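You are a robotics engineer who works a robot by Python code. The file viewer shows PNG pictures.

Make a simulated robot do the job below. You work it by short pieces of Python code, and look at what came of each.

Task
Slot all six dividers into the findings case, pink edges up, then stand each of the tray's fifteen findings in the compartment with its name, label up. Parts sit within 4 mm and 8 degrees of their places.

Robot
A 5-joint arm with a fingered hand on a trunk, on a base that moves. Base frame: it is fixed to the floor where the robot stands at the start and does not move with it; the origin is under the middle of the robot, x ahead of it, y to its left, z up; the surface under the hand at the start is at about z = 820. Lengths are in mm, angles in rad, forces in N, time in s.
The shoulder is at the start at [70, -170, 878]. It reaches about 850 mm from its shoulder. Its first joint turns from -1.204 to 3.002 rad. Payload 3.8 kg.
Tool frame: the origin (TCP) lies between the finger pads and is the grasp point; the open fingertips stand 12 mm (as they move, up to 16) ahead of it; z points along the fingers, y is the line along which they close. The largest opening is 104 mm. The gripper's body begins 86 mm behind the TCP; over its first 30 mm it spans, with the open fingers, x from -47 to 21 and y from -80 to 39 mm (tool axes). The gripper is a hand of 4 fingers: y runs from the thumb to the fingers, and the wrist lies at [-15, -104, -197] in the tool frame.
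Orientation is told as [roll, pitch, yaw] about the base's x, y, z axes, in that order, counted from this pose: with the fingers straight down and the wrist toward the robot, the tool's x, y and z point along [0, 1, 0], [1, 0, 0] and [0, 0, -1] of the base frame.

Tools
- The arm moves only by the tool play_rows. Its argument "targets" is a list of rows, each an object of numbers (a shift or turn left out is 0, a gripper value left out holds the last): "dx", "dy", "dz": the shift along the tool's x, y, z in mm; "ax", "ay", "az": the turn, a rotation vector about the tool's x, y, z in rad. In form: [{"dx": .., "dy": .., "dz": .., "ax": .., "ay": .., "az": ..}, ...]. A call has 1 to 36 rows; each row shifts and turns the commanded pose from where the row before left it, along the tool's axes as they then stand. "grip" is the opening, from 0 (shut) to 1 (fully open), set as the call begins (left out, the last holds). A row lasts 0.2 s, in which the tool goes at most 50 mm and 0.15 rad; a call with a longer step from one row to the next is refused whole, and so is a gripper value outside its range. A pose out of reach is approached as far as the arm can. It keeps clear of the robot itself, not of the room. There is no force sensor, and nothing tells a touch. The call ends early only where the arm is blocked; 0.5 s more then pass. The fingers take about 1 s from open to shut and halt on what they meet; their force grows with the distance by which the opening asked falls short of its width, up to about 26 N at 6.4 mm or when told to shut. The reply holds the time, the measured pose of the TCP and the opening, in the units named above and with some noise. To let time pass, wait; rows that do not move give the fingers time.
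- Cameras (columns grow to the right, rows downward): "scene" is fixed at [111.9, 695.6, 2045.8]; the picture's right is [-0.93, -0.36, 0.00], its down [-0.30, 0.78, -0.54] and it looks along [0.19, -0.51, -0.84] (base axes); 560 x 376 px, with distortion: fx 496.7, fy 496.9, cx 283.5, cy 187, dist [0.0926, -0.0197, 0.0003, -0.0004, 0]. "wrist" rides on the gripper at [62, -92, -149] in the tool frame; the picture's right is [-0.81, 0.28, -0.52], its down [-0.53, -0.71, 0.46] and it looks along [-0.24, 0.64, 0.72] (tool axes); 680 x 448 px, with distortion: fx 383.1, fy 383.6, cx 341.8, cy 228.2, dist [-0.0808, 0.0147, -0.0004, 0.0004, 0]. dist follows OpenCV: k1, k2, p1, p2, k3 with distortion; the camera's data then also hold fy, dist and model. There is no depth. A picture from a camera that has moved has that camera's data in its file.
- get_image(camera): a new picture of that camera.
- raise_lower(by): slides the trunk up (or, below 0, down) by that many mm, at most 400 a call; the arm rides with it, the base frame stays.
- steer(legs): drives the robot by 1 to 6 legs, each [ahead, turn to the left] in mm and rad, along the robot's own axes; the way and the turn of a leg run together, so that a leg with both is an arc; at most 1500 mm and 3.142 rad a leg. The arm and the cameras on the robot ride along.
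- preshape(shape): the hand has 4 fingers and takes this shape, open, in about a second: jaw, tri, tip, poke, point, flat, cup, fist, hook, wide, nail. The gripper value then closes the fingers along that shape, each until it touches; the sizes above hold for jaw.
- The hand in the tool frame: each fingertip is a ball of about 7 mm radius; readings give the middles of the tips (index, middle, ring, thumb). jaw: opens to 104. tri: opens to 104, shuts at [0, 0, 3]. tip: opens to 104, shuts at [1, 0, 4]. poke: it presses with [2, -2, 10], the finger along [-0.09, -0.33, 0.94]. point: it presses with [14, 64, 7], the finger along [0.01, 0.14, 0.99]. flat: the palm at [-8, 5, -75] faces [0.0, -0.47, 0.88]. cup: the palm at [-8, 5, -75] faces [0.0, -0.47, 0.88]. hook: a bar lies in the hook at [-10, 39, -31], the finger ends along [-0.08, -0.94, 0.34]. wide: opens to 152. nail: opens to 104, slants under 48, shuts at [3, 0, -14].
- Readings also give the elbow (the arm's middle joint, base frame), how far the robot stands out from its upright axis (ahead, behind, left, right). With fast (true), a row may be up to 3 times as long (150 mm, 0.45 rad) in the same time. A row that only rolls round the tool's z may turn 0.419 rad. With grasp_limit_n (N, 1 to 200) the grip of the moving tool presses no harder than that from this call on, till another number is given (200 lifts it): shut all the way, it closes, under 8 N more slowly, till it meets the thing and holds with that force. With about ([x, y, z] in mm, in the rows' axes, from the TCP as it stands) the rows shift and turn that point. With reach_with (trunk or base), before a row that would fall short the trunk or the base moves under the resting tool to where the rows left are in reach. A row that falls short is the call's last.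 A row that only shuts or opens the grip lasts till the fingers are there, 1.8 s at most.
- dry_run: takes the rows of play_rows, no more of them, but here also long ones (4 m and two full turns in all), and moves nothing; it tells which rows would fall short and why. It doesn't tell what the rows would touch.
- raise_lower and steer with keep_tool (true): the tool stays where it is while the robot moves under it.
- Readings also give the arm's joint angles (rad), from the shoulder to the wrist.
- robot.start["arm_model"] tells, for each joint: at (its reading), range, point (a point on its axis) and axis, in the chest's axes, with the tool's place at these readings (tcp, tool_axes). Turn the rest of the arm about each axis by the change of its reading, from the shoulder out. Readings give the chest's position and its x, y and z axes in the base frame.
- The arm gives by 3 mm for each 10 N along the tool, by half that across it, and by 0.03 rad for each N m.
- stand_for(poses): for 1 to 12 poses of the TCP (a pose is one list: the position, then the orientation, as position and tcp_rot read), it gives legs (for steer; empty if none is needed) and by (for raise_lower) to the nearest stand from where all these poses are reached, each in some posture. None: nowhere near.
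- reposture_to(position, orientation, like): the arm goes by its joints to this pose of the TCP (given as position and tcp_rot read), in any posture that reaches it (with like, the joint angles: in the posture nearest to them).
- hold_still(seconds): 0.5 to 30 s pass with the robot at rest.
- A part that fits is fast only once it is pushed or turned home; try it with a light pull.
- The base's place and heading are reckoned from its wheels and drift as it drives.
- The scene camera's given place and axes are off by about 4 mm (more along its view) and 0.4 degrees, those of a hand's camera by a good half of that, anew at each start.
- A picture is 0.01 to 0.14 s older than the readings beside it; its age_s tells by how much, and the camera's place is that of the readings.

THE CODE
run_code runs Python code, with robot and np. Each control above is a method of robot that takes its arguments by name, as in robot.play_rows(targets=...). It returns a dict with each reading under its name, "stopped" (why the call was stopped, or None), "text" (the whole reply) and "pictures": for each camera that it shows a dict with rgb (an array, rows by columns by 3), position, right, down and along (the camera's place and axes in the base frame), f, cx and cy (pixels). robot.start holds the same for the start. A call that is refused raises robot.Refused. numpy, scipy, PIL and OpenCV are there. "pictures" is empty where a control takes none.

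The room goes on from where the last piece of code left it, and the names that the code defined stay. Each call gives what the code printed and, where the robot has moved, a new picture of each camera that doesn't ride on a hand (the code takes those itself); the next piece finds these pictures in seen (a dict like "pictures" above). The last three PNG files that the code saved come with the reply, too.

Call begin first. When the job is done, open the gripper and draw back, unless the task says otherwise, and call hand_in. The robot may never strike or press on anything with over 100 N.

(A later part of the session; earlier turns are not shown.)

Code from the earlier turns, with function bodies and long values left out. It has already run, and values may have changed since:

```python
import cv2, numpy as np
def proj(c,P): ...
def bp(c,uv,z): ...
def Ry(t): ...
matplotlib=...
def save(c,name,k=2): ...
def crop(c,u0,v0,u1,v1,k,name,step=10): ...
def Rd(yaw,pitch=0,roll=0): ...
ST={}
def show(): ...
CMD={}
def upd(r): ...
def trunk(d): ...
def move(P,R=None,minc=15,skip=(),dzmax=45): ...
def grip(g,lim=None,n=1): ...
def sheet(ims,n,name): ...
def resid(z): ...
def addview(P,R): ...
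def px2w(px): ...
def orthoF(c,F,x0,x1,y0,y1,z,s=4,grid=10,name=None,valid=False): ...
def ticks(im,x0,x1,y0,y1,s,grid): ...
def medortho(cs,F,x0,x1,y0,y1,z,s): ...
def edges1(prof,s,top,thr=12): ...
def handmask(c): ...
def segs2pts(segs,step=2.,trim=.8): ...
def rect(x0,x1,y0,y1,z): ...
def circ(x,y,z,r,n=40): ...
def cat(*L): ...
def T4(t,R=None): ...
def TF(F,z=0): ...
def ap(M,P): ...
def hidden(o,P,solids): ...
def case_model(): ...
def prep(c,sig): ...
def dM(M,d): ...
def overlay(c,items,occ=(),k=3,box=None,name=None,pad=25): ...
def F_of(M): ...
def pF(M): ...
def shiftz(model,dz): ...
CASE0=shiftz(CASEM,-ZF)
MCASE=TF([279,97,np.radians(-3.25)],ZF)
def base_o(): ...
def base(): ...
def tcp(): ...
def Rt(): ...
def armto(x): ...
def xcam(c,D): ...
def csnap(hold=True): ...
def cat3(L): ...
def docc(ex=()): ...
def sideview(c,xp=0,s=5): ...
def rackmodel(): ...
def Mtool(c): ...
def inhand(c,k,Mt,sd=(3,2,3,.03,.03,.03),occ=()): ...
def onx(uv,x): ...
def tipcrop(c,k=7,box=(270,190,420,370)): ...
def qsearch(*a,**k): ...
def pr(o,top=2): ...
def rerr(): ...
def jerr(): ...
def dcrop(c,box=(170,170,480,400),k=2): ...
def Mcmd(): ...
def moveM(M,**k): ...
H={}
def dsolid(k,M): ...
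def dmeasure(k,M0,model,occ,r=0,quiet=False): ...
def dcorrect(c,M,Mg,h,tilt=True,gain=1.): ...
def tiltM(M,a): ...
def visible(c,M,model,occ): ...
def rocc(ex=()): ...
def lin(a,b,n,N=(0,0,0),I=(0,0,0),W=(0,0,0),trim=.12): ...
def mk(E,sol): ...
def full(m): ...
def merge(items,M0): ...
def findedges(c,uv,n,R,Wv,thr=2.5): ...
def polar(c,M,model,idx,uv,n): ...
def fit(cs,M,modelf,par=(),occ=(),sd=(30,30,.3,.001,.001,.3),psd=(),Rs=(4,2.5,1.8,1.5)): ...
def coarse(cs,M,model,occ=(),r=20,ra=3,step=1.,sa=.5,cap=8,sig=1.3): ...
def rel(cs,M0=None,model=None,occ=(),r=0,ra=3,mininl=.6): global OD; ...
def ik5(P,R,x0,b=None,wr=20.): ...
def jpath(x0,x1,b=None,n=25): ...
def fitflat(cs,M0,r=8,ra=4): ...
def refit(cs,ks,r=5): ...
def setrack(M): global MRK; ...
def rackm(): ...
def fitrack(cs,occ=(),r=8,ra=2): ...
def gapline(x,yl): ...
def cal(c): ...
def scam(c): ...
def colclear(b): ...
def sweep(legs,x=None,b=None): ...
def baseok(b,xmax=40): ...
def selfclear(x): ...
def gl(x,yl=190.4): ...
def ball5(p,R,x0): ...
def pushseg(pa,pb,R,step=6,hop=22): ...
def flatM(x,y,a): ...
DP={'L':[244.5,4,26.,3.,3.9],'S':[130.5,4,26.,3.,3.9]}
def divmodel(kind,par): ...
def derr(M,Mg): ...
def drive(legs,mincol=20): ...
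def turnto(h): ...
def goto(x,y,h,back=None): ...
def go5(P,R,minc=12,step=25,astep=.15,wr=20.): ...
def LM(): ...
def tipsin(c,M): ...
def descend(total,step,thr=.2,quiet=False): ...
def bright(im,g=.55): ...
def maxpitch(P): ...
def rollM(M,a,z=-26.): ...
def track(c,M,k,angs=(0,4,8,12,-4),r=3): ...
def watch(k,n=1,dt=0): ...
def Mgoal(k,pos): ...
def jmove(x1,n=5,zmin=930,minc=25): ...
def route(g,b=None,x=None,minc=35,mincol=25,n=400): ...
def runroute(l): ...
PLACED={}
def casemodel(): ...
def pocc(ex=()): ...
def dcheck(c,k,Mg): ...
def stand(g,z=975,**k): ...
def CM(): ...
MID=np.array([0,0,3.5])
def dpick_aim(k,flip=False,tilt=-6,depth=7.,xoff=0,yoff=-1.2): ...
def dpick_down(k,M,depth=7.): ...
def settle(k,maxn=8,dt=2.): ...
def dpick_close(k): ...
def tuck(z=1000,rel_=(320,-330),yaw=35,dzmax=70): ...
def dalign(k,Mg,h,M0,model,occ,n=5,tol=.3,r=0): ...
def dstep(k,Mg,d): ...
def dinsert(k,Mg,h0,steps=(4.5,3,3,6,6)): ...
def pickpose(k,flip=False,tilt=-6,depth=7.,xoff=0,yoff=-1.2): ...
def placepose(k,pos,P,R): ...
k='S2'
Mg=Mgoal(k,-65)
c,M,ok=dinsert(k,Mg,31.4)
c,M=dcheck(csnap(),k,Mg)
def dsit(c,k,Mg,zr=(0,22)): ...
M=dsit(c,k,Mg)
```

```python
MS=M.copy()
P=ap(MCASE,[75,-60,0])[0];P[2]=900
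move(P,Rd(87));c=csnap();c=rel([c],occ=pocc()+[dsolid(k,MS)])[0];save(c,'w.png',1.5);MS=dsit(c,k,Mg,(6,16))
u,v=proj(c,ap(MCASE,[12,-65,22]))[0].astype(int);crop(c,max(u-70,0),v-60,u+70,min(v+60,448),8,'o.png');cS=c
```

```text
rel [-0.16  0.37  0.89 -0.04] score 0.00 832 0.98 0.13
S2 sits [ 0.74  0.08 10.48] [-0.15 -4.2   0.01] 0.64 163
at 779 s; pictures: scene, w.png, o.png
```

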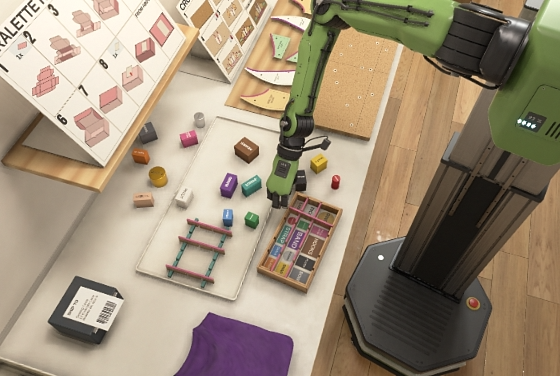

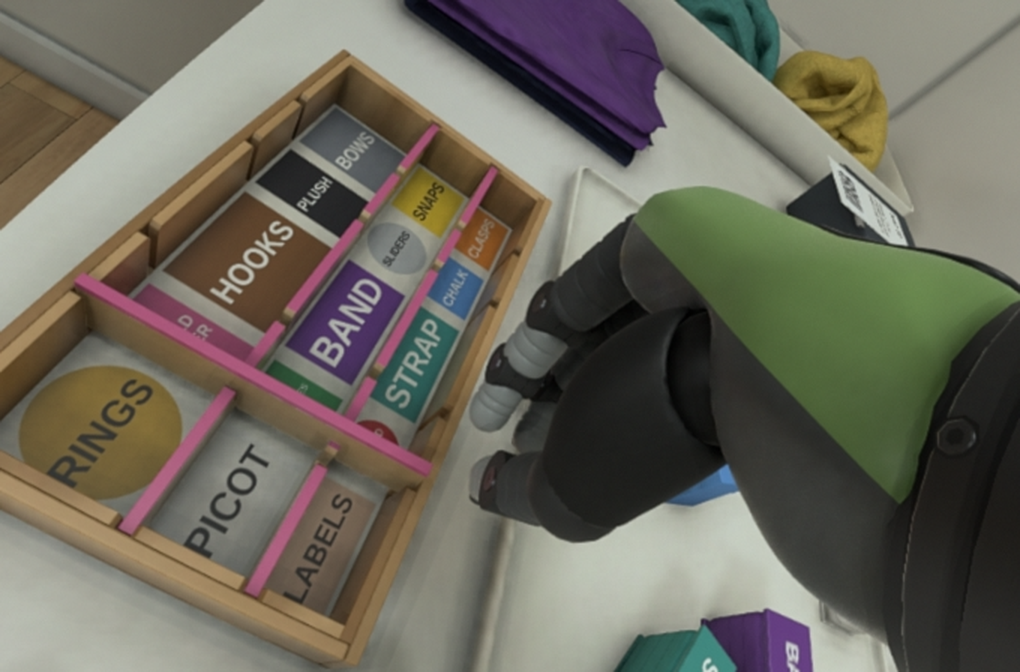

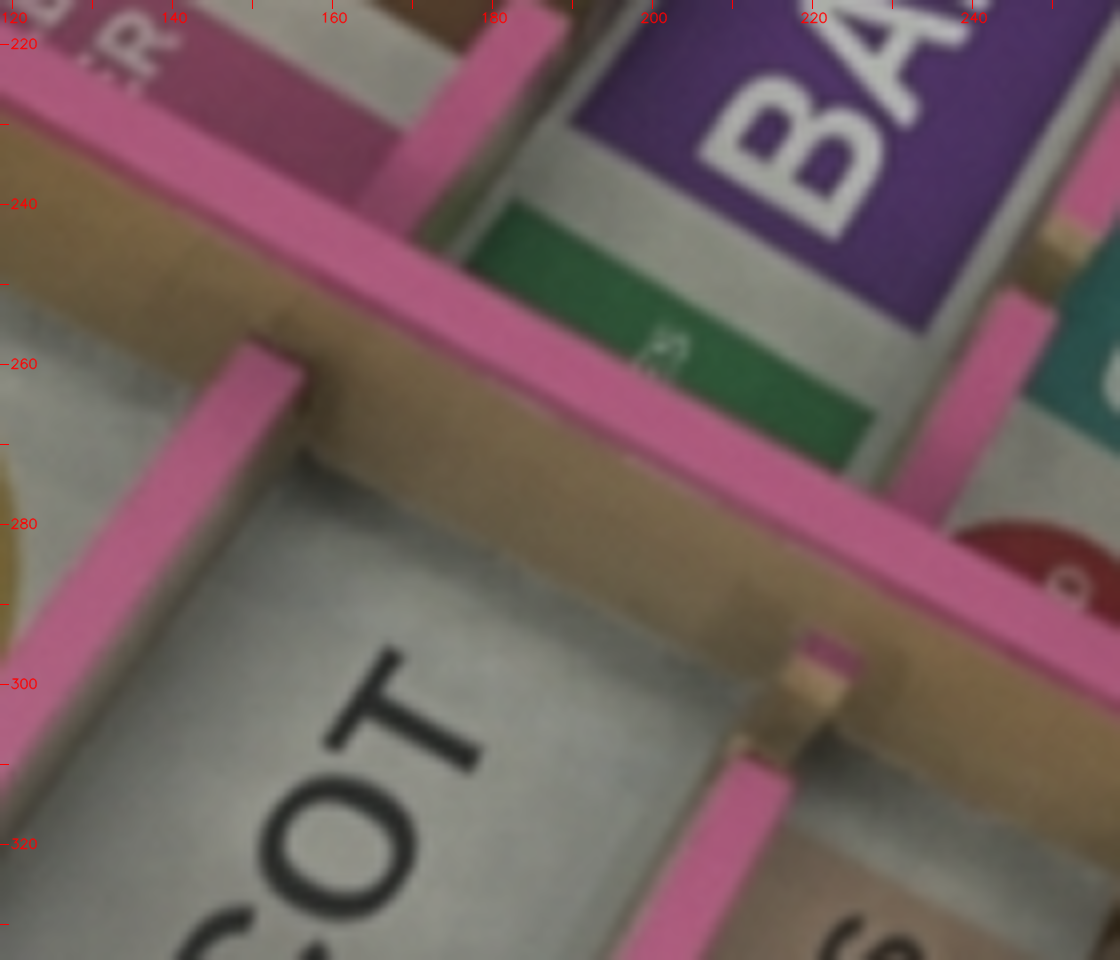

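```python
c=cS
overlay(c,[(MCASE,CM()),(MS,divmodel('S',DP['S']))],occ=[dsolid(k,MS)],k=3,name='o.png',box=(0,20,400,448))
for kk in ('L1','L2'):
    M,_,inf=fit([c],PLACED[kk],divmodel('L',DP['L']),occ=pocc([kk])+[dsolid(k,MS)]+[(MCASE,*s) for s in CASE0[2]],sd=(2,1,4,.02,.03,.003),Rs=(5,3,2,1.5));print(kk,*[a.round(2) for a in derr(M,PLACED[kk])],inf)
for uv in [(153,259.5),(214.5,310.5),(186,215.5),(247.5,252.5),(253.5,243.5)]:
    print(uv,ap(np.linalg.inv(MCASE),bp(c,uv,853.7)).round(1))
```

```text
L1 [-0.26 -0.12  0.77] [ 0.18 -0.02 -0.06] {'n': 270, 'inl': 0.87, 'med': 0.13, 'sd': array([0.15 , 0.819, 1.094, 0.009, 0.004, 0.001])}
L2 [-0.68 -0.54  0.93] [-0.52  0.12  0.02] {'n': 272, 'inl': 0.97, 'med': 0.18, 'sd': array([0.092, 0.729, 0.992, 0.006, 0.004, 0.001])}
(153, 259.5) [[ -7.6 -69.4  26. ]]
(214.5, 310.5) [[ 32.1 -76.9  26. ]]
(186, 215.5) [[ -7.9 -37.3  26. ]]
(247.5, 252.5) [[ 32.1 -36.9  26. ]]
(253.5, 243.5) [[ 32.5 -29.5  26. ]]
at 779 s; pictures: o.png
```

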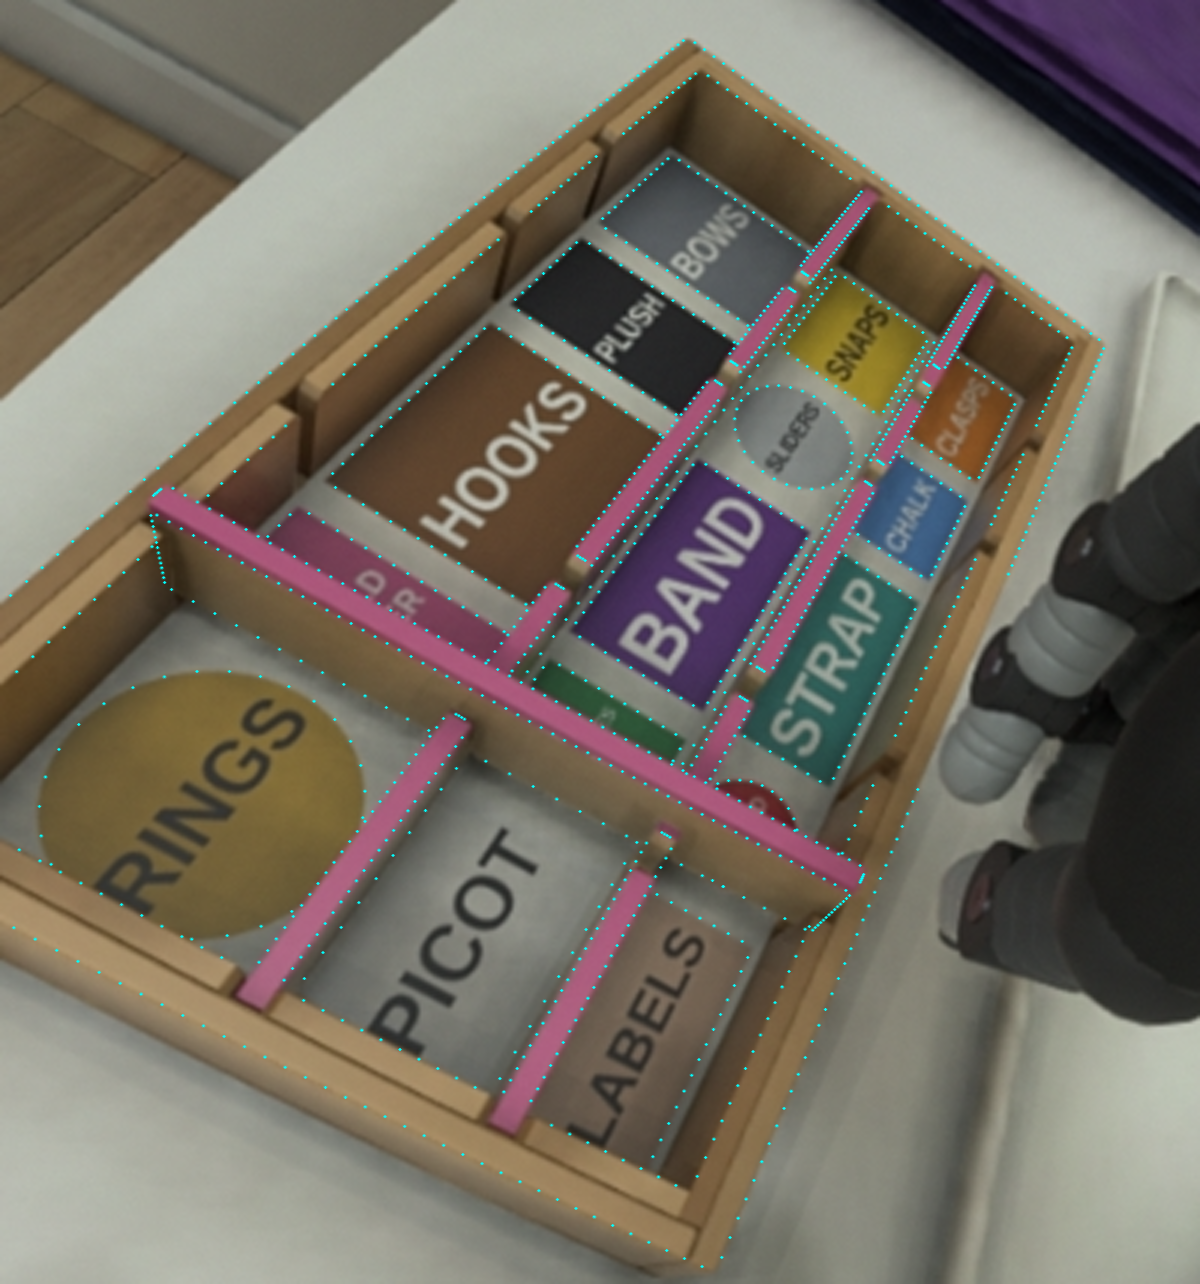

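```python
F=F_of(MCASE)
im=orthoF(c,F,-25,50,-130,130,853.7,s=5,grid=10,name='o.png')
```

```text
at 779 s; pictures: o.png
```

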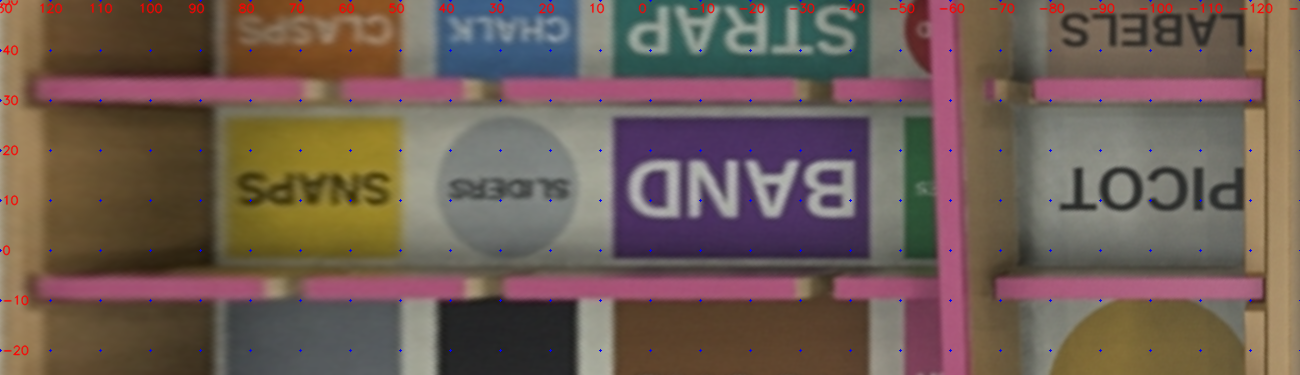

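```python
PL=ap(MCASE,[32,0,22])[0]
pa=(PL,Rd(-3.25));pb=(PL,Rd(176.75))
o=qsearch([pa,pb],n=25000,xr=(-500,60),yr=(-550,460),hr=(-70,170));pr(o,8)
o1=qsearch([pa],n=6000,xr=(-500,60),yr=(-550,460),hr=(-70,170));pr(o1,3)
o2=qsearch([pb],n=6000,xr=(-500,60),yr=(-550,460),hr=(-70,170));pr(o2,3)
import matplotlib;matplotlib.use('Agg');import matplotlib.pyplot as plt
fig,ax=plt.subplots(1,2,figsize=(14,7))
for a_,oo in zip(ax,(o1,o2)):
    B=np.array([e[1] for e in oo]);q5=np.array([e[2][0][1][4] for e in oo])
    a_.quiver(B[:,0],B[:,1],np.cos(B[:,2]),np.sin(B[:,2]),q5,cmap='jet',clim=(-3,3),scale=30,width=.003);a_.plot(PL[0],PL[1],'k*');a_.set_aspect('equal');a_.set_xlim(-520,350);a_.set_ylim(-560,480)
plt.tight_layout();plt.savefig('o.png')
```

```text
2.06 n=49 [ -46. -413.  110.] [   0.03    0.61    1.42   -1.68    1.88 1375.21] m0.33 c122 [ 1.5 16.   6. ] | [  -1.07    1.88    1.23    0.96    0.86 1231.42] m0.08 c122 [1.1 5.  4.3]
  1.88 n=49 [ -93. -401.  108.] [   0.03    0.62    1.24   -1.49    1.85 1410.53] m0.51 c122 [ 1.2 14.3  6.1] | [  -1.09    1.87    1.11    1.09    0.82 1219.18] m0.06 c122 [1.2 5.7 4.7]
  1.88 n=49 [ -70. -450.  108.] [   0.17    0.64    1.32   -1.68    1.78 1344.05] m0.33 c122 [ 1.8 17.7  6.2] | [  -1.02    1.96    1.05    1.17    0.94 1167.4 ] m0.14 c122 [1.7 7.4 5.4]
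  1.88 n=49 [ -87. -376.  102.] [   0.02    0.63    1.58   -1.76    1.78 1335.4 ] m0.24 c122 [ 1.8 17.2  6.5] | [  -1.07    1.96    1.24    1.01    0.82 1215.74] m0.08 c122 [1.2 5.4 4.4]
  1.87 n=49 [ -57. -409.  107.] [   0.06    0.62    1.51   -1.76    1.82 1343.06] m0.25 c122 [ 1.8 17.4  6.4] | [  -1.05    1.93    1.23    0.99    0.87 1215.29] m0.10 c122 [1.2 5.4 4.4]
  1.86 n=49 [ -58. -474.  112.] [   0.2     0.64    1.2    -1.62    1.8  1358.68] m0.39 c122 [ 1.7 16.8  5.9] | [  -1.01    1.94    0.99    1.21    0.97 1158.49] m0.14 c122 [1.8 8.  5.8]
  1.82 n=49 [-128. -366.  101.] [   0.01    0.63    1.4    -1.56    1.77 1378.83] m0.44 c122 [ 1.4 15.2  5.9] | [  -1.1     1.95    1.12    1.13    0.78 1205.52] m0.06 c122 [1.3 6.1 4.8]
  1.80 n=49 [ -89. -445.  109.] [   0.16    0.64    1.19   -1.54    1.79 1379.07] m0.47 c122 [ 1.5 15.4  5.9] | [  -1.04    1.93    0.99    1.22    0.91 1168.29] m0.12 c122 [1.7 7.7 5.7]
  2.75 n=396 [-51. 452.  -2.] [  -0.93    1.79    2.21   -0.66    1.81 1241.74] m0.22 c122 [0.9 2.5 6.7]
  2.74 n=396 [-172.  449.   21.] [  -0.93    1.44    1.79   -0.47    1.78 1322.8 ] m0.22 c122 [0.9 2.8 5.9]
  2.72 n=396 [-187.  437.   19.] [  -0.97    1.61    1.84   -0.51    1.93 1296.82] m0.18 c122 [0.7 1.3 5.7]
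  2.57 n=58 [  10. -333.   93.] [  -0.9     2.21    1.74    0.68    0.98 1172.11] m0.25 c122 [1.5 4.9 4.1]
  2.47 n=58 [ -15. -298.   89.] [  -0.95    2.21    1.75    0.67    0.89 1191.02] m0.20 c122 [1.4 4.4 3.9]
  2.47 n=58 [ -11. -289.   86.] [  -0.88    2.28    1.8     0.68    0.93 1162.8 ] m0.27 c122 [1.8 5.1 4.2]
Traceback (most recent call last):
  File "code110", line 6, in <module>
    import matplotlib;matplotlib.use('Agg');import matplotlib.pyplot as plt
    ^^^^^^^^^^^^^^^^^
ModuleNotFoundError: No module named 'matplotlib'
at 779 s; pictures: none, as the robot has not moved
```

```python
def cocc(k): return pocc([k])+[(MCASE,*s) for s in CASE0[2]]
def cmod(k):
    return merge([(np.eye(4),CASE0)]+[(np.linalg.inv(MCASE)@M_,divmodel(kk[0],DP[kk[0]])) for kk,M_ in PLACED.items() if kk!=k],np.eye(4))
def caim(k,M,R,xoff,depth,yoff=0,hs=(45,)):
    upd(robot.preshape(shape='tri')) if ST['shape']!='tri' else None
    if abs(ST['opening']-7)>2.5: grip(.15,lim=5,n=3);grip(.07,n=3)
    G=ap(M,[xoff,0,0])[0];G[2]-=depth;G+=R[:,1]*yoff;P=G-R@MID
    for h in tuple(hs)+(depth+11,):
        move(P+[0,0,h],R,dzmax=30);c=rel([csnap()],MCASE,cmod(k),[dsolid(k,M)],r=4 if h>40 else 0,ra=.5)[0]
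    for i in range(2):
        tp=ap(Mtool(c),c['tips']);mid=(tp[0]+tp[1])/4+tp[3]/2
        t=ap(np.linalg.inv(M),mid)[0];d=M[:3,:3]@[xoff-t[0],-t[1],0];d[2]=0;print(' aim',d.round(2),tipsin(c,M)[[0,1,3]].tolist())
        if np.linalg.norm(d)<.5: break
        move(CMD['P']+d,CMD['R']);c=rel([csnap()],MCASE,cmod(k),[dsolid(k,M)])[0]
    return c
c=caim('S2',MS,Rd(86.75),12,10)
overlay(c,[(MS,divmodel('S',DP['S']))],occ=cocc('S2'),k=3,name='o.png');print(tipsin(c,MCASE),tipsin(c,MS))
```

```text
rel [-0.01 -0.67  1.09  0.03] score 0.91 923 0.91 0.23
rel [ 0.01  0.7   0.58 -0.08] score 0.00 917 0.89 0.24
 aim [-0.51  0.69  0.  ] [[4.0, 9.3, 9.9], [21.6, 10.2, 7.9], [12.3, -11.1, 10.2]]
rel [-0.88 -0.37  0.49  0.01] score 0.00 920 0.88 0.24
 aim [-0.65 -0.08  0.  ] [[4.1, 10.1, 9.8], [21.7, 11.0, 7.8], [12.4, -10.3, 10.1]]
rel [ 0.33 -0.01  0.57  0.02] score 0.00 908 0.88 0.24
[[  1.4 -55.3  46.4]
 [ 19.1 -54.4  45.7]
 [ 36.  -72.2 106.5]
 [  9.7 -75.7  47.4]] [[  3.3   9.5   9.8]
 [ 20.9  10.4   7.8]
 [ 42.2  -7.5  67.2]
 [ 11.7 -10.9  10.1]]
at 786 s; pictures: scene, o.png
```

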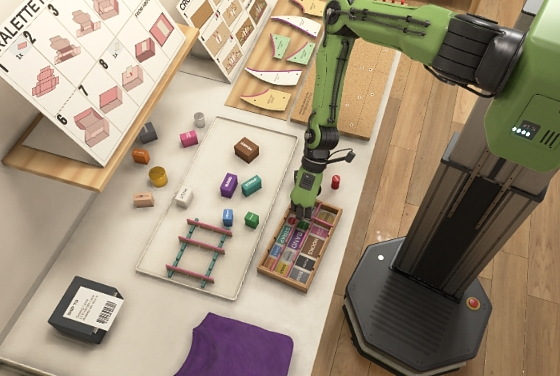

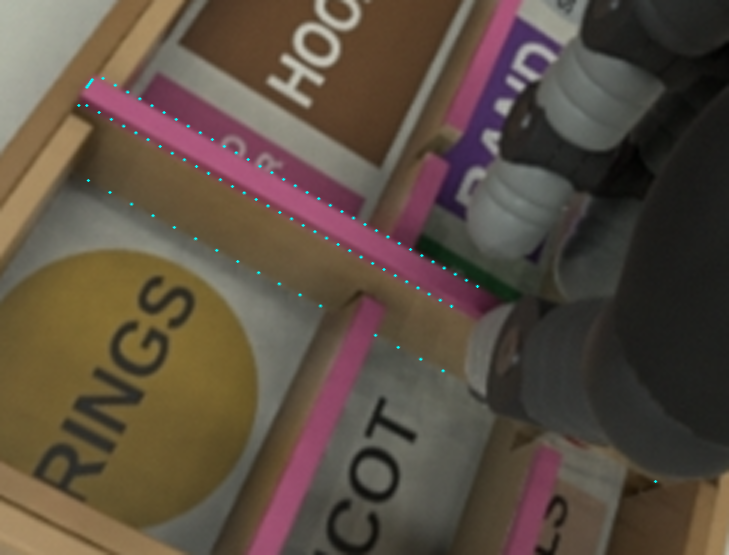

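```python
move(CMD['P']+MCASE[:3,:3]@[1.6,.4,0],CMD['R']);trunk(-12);descend(8,4,thr=.3);c=rel([csnap()],MCASE,cmod(k),[dsolid(k,MS)])[0];print(tipsin(c,MS)[[0,1,3]])
H['Mt']=np.linalg.inv(Mtool(c))@MS;grip(.02,lim=5,n=3)
for d in (3,5,8,10,30):
    trunk(d);c,M=dmeasure(k,MCASE,CM(),[]);print('  ',*[a.round(2) for a in derr(M,Mg)],ST['opening'])
overlay(c,[(M,divmodel('S',DP['S']))],k=2,name='o.png',box=(100,150,500,448))
```

```text
z 863.5 dz 0.1 [ 0.23 -0.07  0.06]
  z 859.5 dz -0.7 [ 0.39 -0.25 -0.06]
contact?
rel [0.14 0.08 0.82 0.  ] score 0.00 889 0.86 0.26
[[  3.8  10.4 -10.2]
 [ 21.4  11.2 -12.1]
 [ 12.  -10.  -10. ]]
in hand [13.44 -0.96 -4.59] rot [ 1.66 -4.97  0.07] 99 0.61 0.11 [0.3   0.574 0.938]
rel [ 0.26 -0.15  0.92 -0.04] score 0.00 910 0.87 0.26
   [ 0.88 -0.73 11.91] [-1.7  -5.    0.15] 4.9
in hand [12.92 -0.84 -2.85] rot [ 4.86 -4.22 -0.35] 100 0.4 0.2 [0.331 0.595 0.986]
rel [-0.04  0.42  0.85  0.07] score 0.00 921 0.88 0.26
   [ 1.14 -2.2  15.1 ] [-4.77 -4.32  0.56] 4.9
in hand [13.54 -1.66  0.44] rot [-0.29 -2.59 -0.59] 103 0.19 0.7 [0.51  0.603 0.926]
rel [-0.01 -0.04  0.57 -0.07] score 0.00 920 0.86 0.24
   [-0.76 -0.91 20.14] [ 0.23 -2.6   0.86] 0.7
in hand [12.82 -2.17  1.97] rot [-8.35 -0.9  -0.48] 95 0.27 0.41 [0.494 0.764 1.31 ]
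rel [-0.51 -0.04  1.08  0.02] score 0.00 911 0.86 0.25
   [-0.71  2.8  29.41] [ 8.36 -0.95  0.72] 0.7
in hand [11.84 -2.31  2.36] rot [-3.03  3.22 -1.37] 112 0.32 0.31 [0.269 0.8   1.307]
rel [ 0.82 -0.04  0.58 -0.02] score 0.00 940 0.88 0.24
   [-2.07 -0.2  58.44] [3.02 3.16 1.6 ] 0.7
at 797 s; pictures: scene, o.png
```

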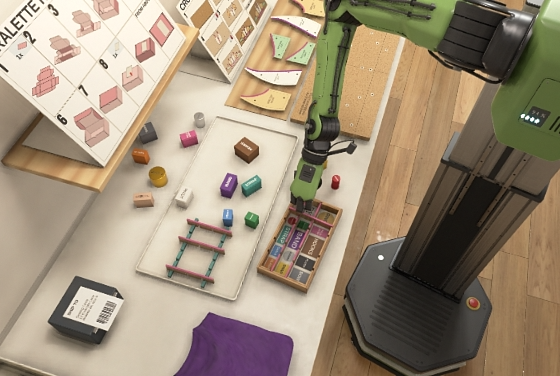

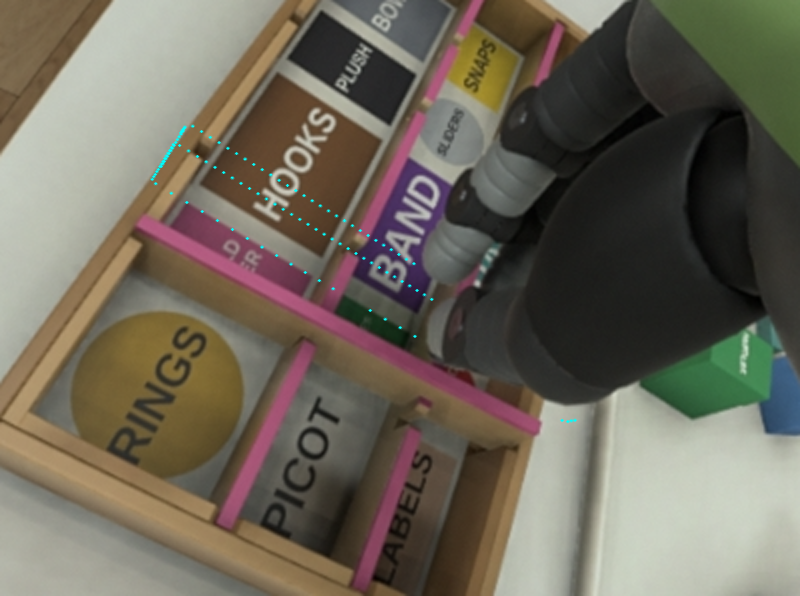

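```python
grip(.15,lim=5,n=3);grip(.07,n=3);c=rel([csnap()],MCASE,CM(),[dsolid(k,MS)])[0];MS=dsit(c,k,Mg,(6,16))
c=caim('S2',MS,Rd(86.75),-29,12,hs=());print(tipsin(c,MCASE))
trunk(-13);descend(9,4.5,thr=.45);c=rel([csnap()],MCASE,cmod(k),[dsolid(k,MS)])[0];print(tipsin(c,MS)[[0,1,3]],tipsin(c,MCASE)[[0,1,3]])
save(c,'w.png',1.5)
```

```text
rel [-0.18 -0.08  0.69  0.  ] score 0.00 952 0.94 0.22
S2 sits [ 1.   -0.55 11.86] [-1.15 -4.79  0.08] 0.61 132
rel [-0.59  0.76  0.52  0.1 ] score 0.00 499 0.77 0.32
 aim [-1.16  1.12  0.  ] [[-36.5, 9.6, 9.3], [-18.8, 10.0, 8.9], [-27.9, -11.9, 10.9]]
rel [ 0.4  -0.64  0.88 -0.01] score 0.00 491 0.76 0.31
 aim [-0.   -0.23  0.  ] [[-37.8, 10.8, 9.7], [-20.1, 11.3, 9.2], [-29.1, -10.6, 11.3]]
[[-39.6 -54.1  44.1]
 [-21.9 -53.6  45.1]
 [ -6.3 -71.1 104.4]
 [-31.1 -75.5  46.9]]
  z 860.0 dz 0.3 [ 0.06 -0.   -0.11]
  z 855.5 dz 1.0 [ 0.05 -0.12 -0.  ]
rel [-0.47  0.04  0.69  0.06] score 0.00 469 0.8 0.3
[[-39.8  11.4 -11.9]
 [-22.1  11.8 -12.4]
 [-31.1 -10.  -10.4]] [[-39.8 -53.9  22.3]
 [-22.1 -53.5  23.3]
 [-31.3 -75.3  25. ]]
at 809 s; pictures: scene, w.png
```

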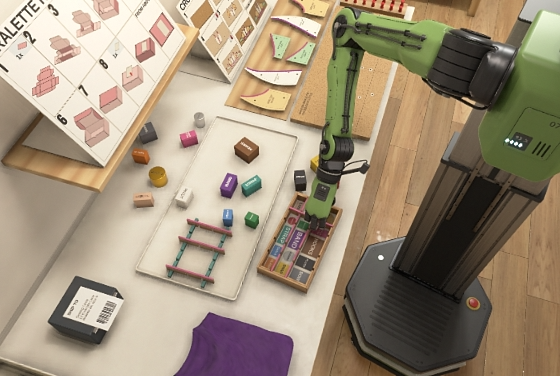

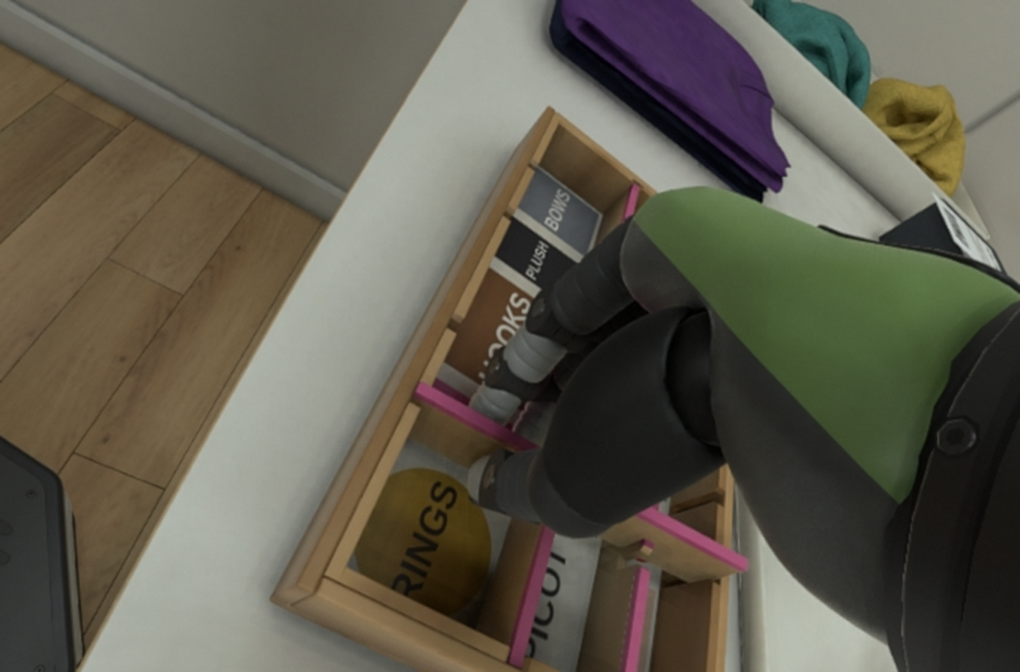

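```python
MS=dsit(c,k,Mg,(6,16))
H['Mt']=np.linalg.inv(Mtool(c))@MS;print(H['Mt'][:3,3]);grip(.02,lim=5,n=3);upd(robot.hold_still(seconds=3));ims=[]
for d in (0,2,3):
    trunk(d);c,M=dmeasure(k,MCASE,CM(),[]);print('  ',*[a.round(2) for a in derr(M,Mg)],ST['opening'],ST['fingertips']);ims.append(overlay(c,[(M,divmodel('S',DP['S']))],k=2,box=(220,220,540,448)))
sheet(ims,2,'o.png')
```

```text
S2 sits [ 0.85  0.04 10.51] [-0.61 -4.51  0.16] 0.86 79
[-29.954  -0.392  -8.82 ]
in hand [-30.53   0.33  -8.34] rot [ 2.48 -4.33 -0.02] 120 0.74 0.24 [0.164 0.429 0.669]
rel [-0.06  0.06  0.69  0.02] score 0.00 477 0.81 0.31
   [ 1.38 -0.13  9.98] [-2.21 -4.41 -0.02] 3.5 [[9.2, 6.8, 4.3], [-9.3, 8.0, 3.4], [-24.7, -5.9, -60.6], [0.5, -8.4, 3.0]]
in hand [-30.86   0.77  -6.8 ] rot [ 2.12 -4.83  0.51] 119 0.75 0.28 [0.189 0.473 0.757]
rel [0.22 0.05 0.28 0.  ] score 0.00 474 0.82 0.3
   [1.98 0.57 9.56] [-2.02 -4.83 -0.46] 2.0 [[9.0, 5.9, 3.7], [-9.3, 8.0, 3.4], [-25.7, -5.0, -63.5], [0.5, -8.4, 3.0]]
in hand [-31.56   1.1   -4.64] rot [ 3.22 -1.55  0.61] 120 0.74 0.27 [0.212 0.503 0.776]
rel [0.   0.9  1.12 0.05] score 0.00 487 0.8 0.33
   [ 1.26  0.26 10.77] [-3.12 -1.54 -0.58] 2.8 [[8.5, 8.1, 4.5], [-8.9, 7.4, 3.3], [-24.6, -5.4, -60.4], [0.8, -8.6, 2.6]]
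at 816 s; pictures: scene, o.png
```

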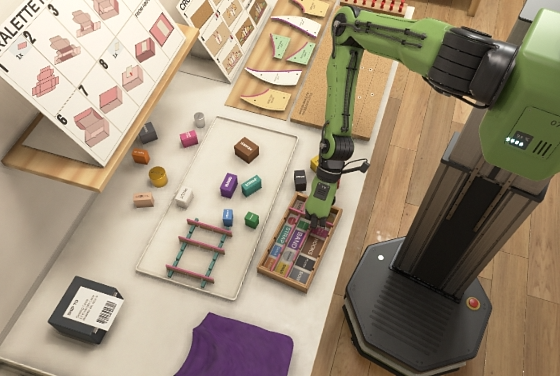

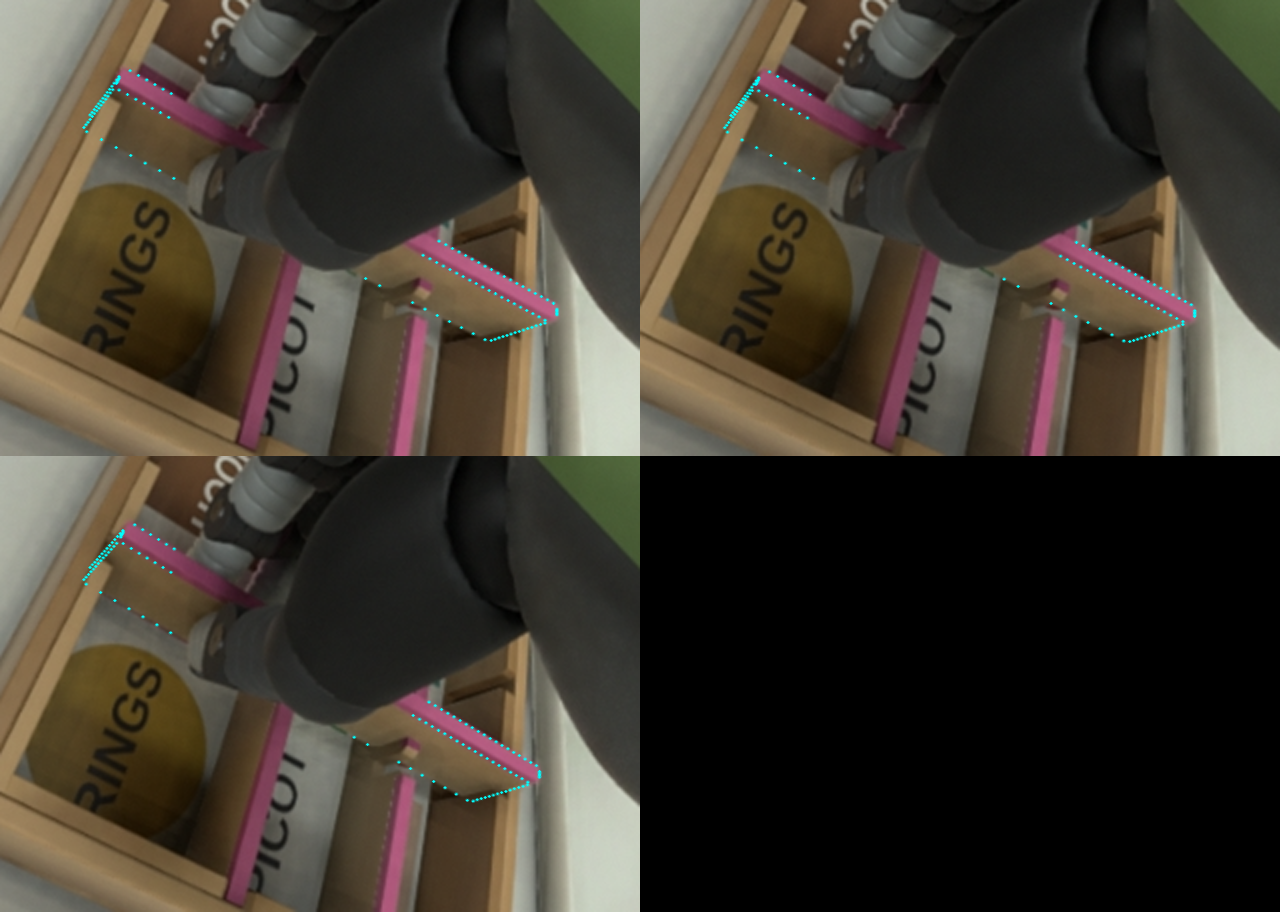

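```python
ims=[]
for d in (3,4,5):
    trunk(d);c,M=dmeasure(k,MCASE,CM(),[]);print('  ',*[a.round(2) for a in derr(M,Mg)],ST['opening'],ST['fingertips']);ims.append(overlay(c,[(M,divmodel('S',DP['S']))],k=2,box=(220,220,540,448)))
    if H['Mt'][2,3]>-1: break
sheet(ims,2,'o.png')
```

```text
in hand [-31.91   1.38  -2.11] rot [5.43 0.24 0.05] 118 0.46 0.79 [0.219 0.496 0.75 ]
rel [-0.14 -0.15  0.65 -0.13] score 0.00 488 0.82 0.35
   [ 1.1  -0.38 11.19] [-5.4   0.24  0.03] 0.0 [[9.7, 7.1, 3.9], [-9.0, 8.0, 3.6], [-24.9, -6.9, -59.2], [0.1, -8.2, 3.9]]
in hand [-31.42   0.41  -3.62] rot [3.37 0.13 0.21] 118 0.71 0.23 [0.233 0.479 0.746]
rel [-0.18 -0.97  0.37 -0.04] score 0.00 485 0.81 0.37
   [ 0.09  0.14 16.65] [-3.36  0.14 -0.07] 1.5 [[9.8, 7.9, 4.1], [-9.0, 8.0, 3.6], [-25.5, -7.4, -55.5], [0.0, -8.5, 3.0]]
in hand [-31.19  -0.31  -3.89] rot [ 3.03  2.06 -0.08] 117 0.8 0.21 [0.268 0.525 0.827]
rel [-0.01 -0.38  0.68  0.  ] score 0.00 491 0.78 0.37
   [-0.73 -0.44 21.98] [-3.28  2.22  0.35] 1.5 [[9.8, 7.9, 4.1], [-9.0, 8.0, 3.6], [-25.5, -7.4, -55.5], [0.0, -8.5, 3.0]]
at 820 s; pictures: scene, o.png
```

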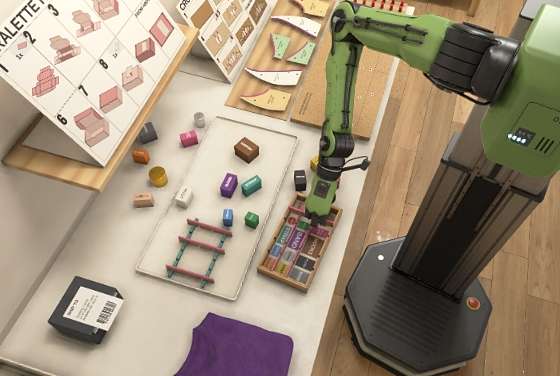

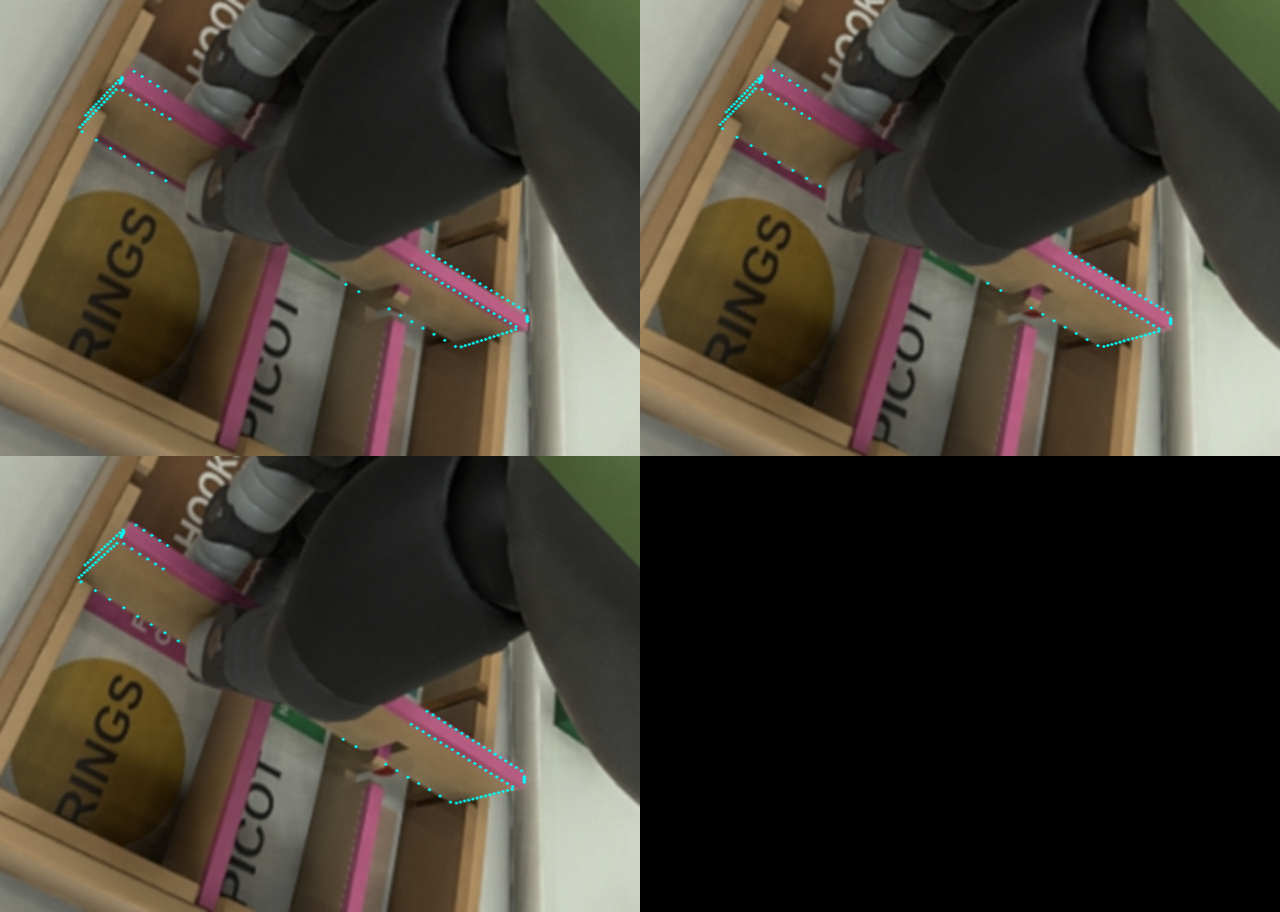

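```python
trunk(12);c,M=watch(k);c,M=watch(k,2,1.5);overlay(c,[(M,divmodel('S',DP['S']))],k=3,box=(220,200,540,448),name='o.png')
```

```text
in hand [-29.25  -0.96  -3.11] rot [ 4.05 -0.18 -2.39] 120 0.47 0.32 [0.271 0.73  1.193]
     t 821.0 1.5 [[9.6, 6.7, 4.5], [-8.9, 8.7, 2.9], [-25.5, -7.4, -55.5], [0.0, -8.5, 3.0]]
in hand [-29.03  -0.49  -1.42] rot [ 2.16  1.69 -4.28] 119 0.84 0.29 [0.239 0.483 0.815]
     t 823.0 1.5 [[9.6, 6.7, 4.5], [-8.9, 8.7, 2.9], [-25.5, -7.4, -55.5], [0.0, -8.5, 3.0]]
in hand [-29.17  -0.15  -0.83] rot [ 2.34  1.45 -4.16] 119 0.86 0.27 [0.232 0.468 0.789]
     t 825.0 1.5 [[9.6, 6.7, 4.5], [-8.9, 8.7, 2.9], [-25.5, -7.4, -55.5], [0.0, -8.5, 3.0]]
at 825 s; pictures: scene, o.png
```

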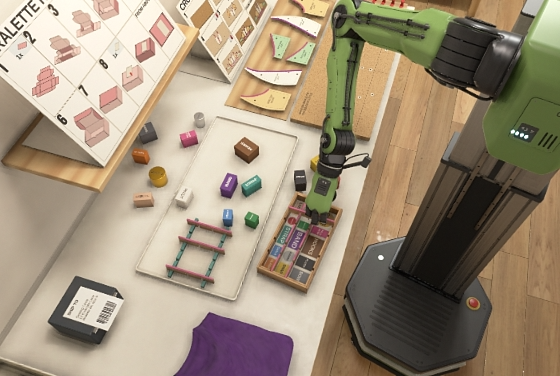

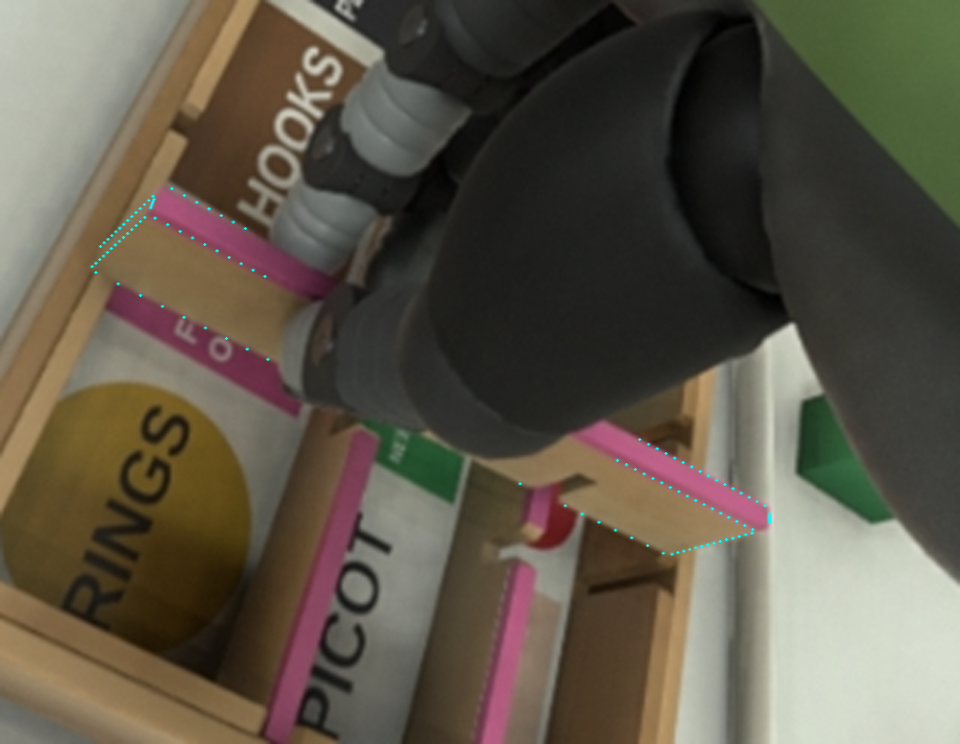

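```python
Mg=Mgoal(k,-33)
moveM(T4([0,0,32.5])@Mg@np.linalg.inv(H['Mt']))
c,M,ok=dalign(k,Mg,31,MCASE,CM(),[],n=3,tol=.6);print(ok)
bc,rv=derr(M,Mg)
if abs(bc[0])<1.2 and abs(bc[1])+abs(rv[2])*1.14<1.7:
    for d in (6,6,6):
        c,M,bc,rv=dstep(k,Mg,d)
        if abs(rv[1])>3.5: break
overlay(c,[(M,divmodel('S',DP['S']))],k=3,box=(220,200,540,448),name='o.png')
```

```text
in hand [-29.03  -0.1    0.47] rot [ 2.41  3.03 -4.27] 118 0.86 0.16 [0.255 0.452 0.709]
rel [0.35 0.88 0.55 0.12] score 0.00 492 0.85 0.26
 err [-1.23 -0.82 30.37] rot [0.01 1.43 0.16] worst y 1.00 open 1.5
in hand [-29.1    0.22   1.05] rot [ 2.55  2.93 -4.18] 118 0.9 0.14 [0.249 0.438 0.689]
rel [-0.03 -0.33  0.41  0.01] score 0.00 497 0.83 0.25
 err [-0.4   0.3  30.45] rot [-0.1   0.49 -0.12] worst y 0.43 open 1.5
True
in hand [-28.79   0.71  -0.75] rot [ 6.63 -0.32 -5.14] 123 0.88 0.16 [0.26  0.463 0.737]
rel [0.38 0.23 1.11 0.01] score 0.00 489 0.83 0.27
  => err [ 0.71 -0.89 26.52] rot [-4.36 -2.63  0.69] hand [ 0.06 -0.    0.16]
in hand [-28.53   0.74  -2.96] rot [ 6.55 -3.73 -5.54] 121 0.74 0.16 [0.317 0.526 0.849]
rel [-0.36  0.47  0.53  0.03] score 0.00 488 0.82 0.28
  => err [ 2.3  -1.21 22.63] rot [-4.38 -6.04  1.02] hand [ 0.06 -0.    0.16]
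at 832 s; pictures: scene, o.png
```

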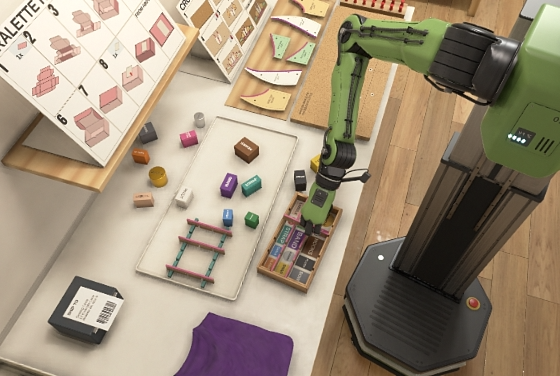

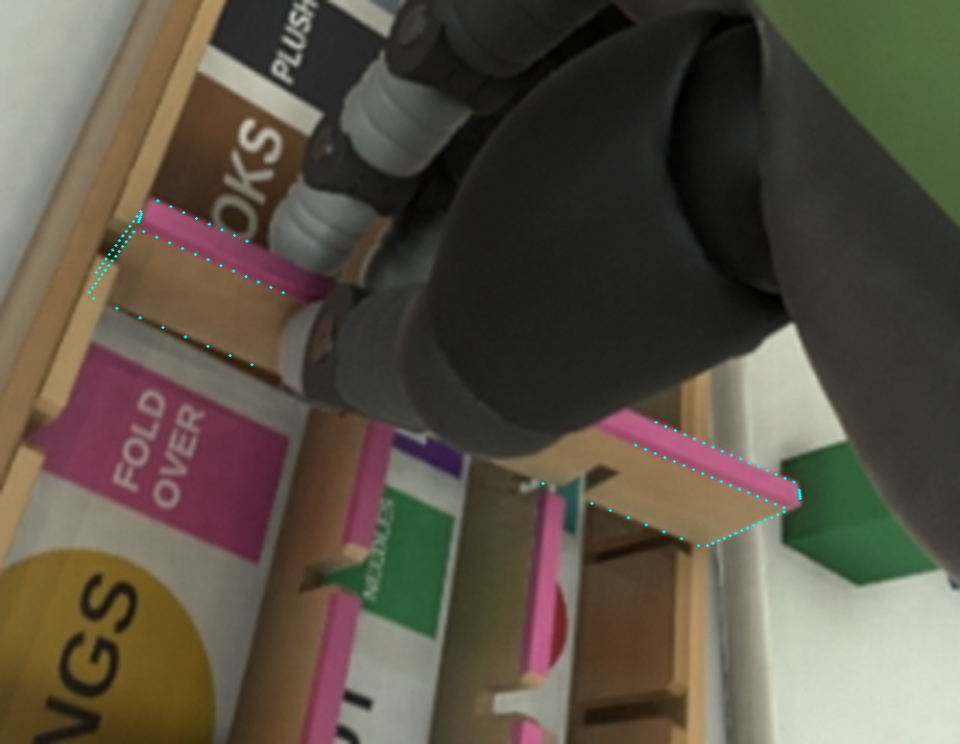

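```python
trunk(-4);grip(.075,n=3);trunk(12);trunk(20)
P=ap(MCASE,[75,-28,0])[0];P[2]=905
move(P,Rd(87));c=csnap();save(c,'w.png',1.5)
def dsit(c,k,Mg,zr=(0,22),A=(-6,-3,0,3,6),sd=(1.5,.3,3,.01,.03,.003)):
    occ=cocc(k);mod=divmodel(k[0],DP[k[0]]);best=[]
    for z in np.arange(zr[0],zr[1],3.):
        for a in A:
            if z-abs(np.radians(a))*65<-3: continue
            M0=Mg@T4([0,0,z-26],Ry(np.radians(a)))@T4([0,0,26.])
            M,_,inf=fit([c],M0,mod,occ=occ,sd=sd,Rs=(4,2.5,1.5));best.append((inf['inl'],M,inf))
    best.sort(key=lambda t:-t[0]);s,M,inf=best[0];print(k,'sits',*[a.round(2) for a in derr(M,Mg)],inf['inl'],inf['n']);return M
c=rel([c],MCASE,CM(),[dsolid(k,Mg@T4([0,0,12]))])[0];MS=dsit(c,k,Mg,(0,24),(-12,-9,-6,-3,0))
overlay(c,[(MS,divmodel('S',DP['S']))],occ=cocc(k),k=3,name='o.png')
```

```text
rel [-0.1  -0.86  0.11 -0.09] score 0.00 1284 0.88 0.2
S2 sits [ 1.53 -0.6  16.8 ] [ -1.07 -12.3    0.13] 0.76 172
at 838 s; pictures: scene, w.png, o.png
```

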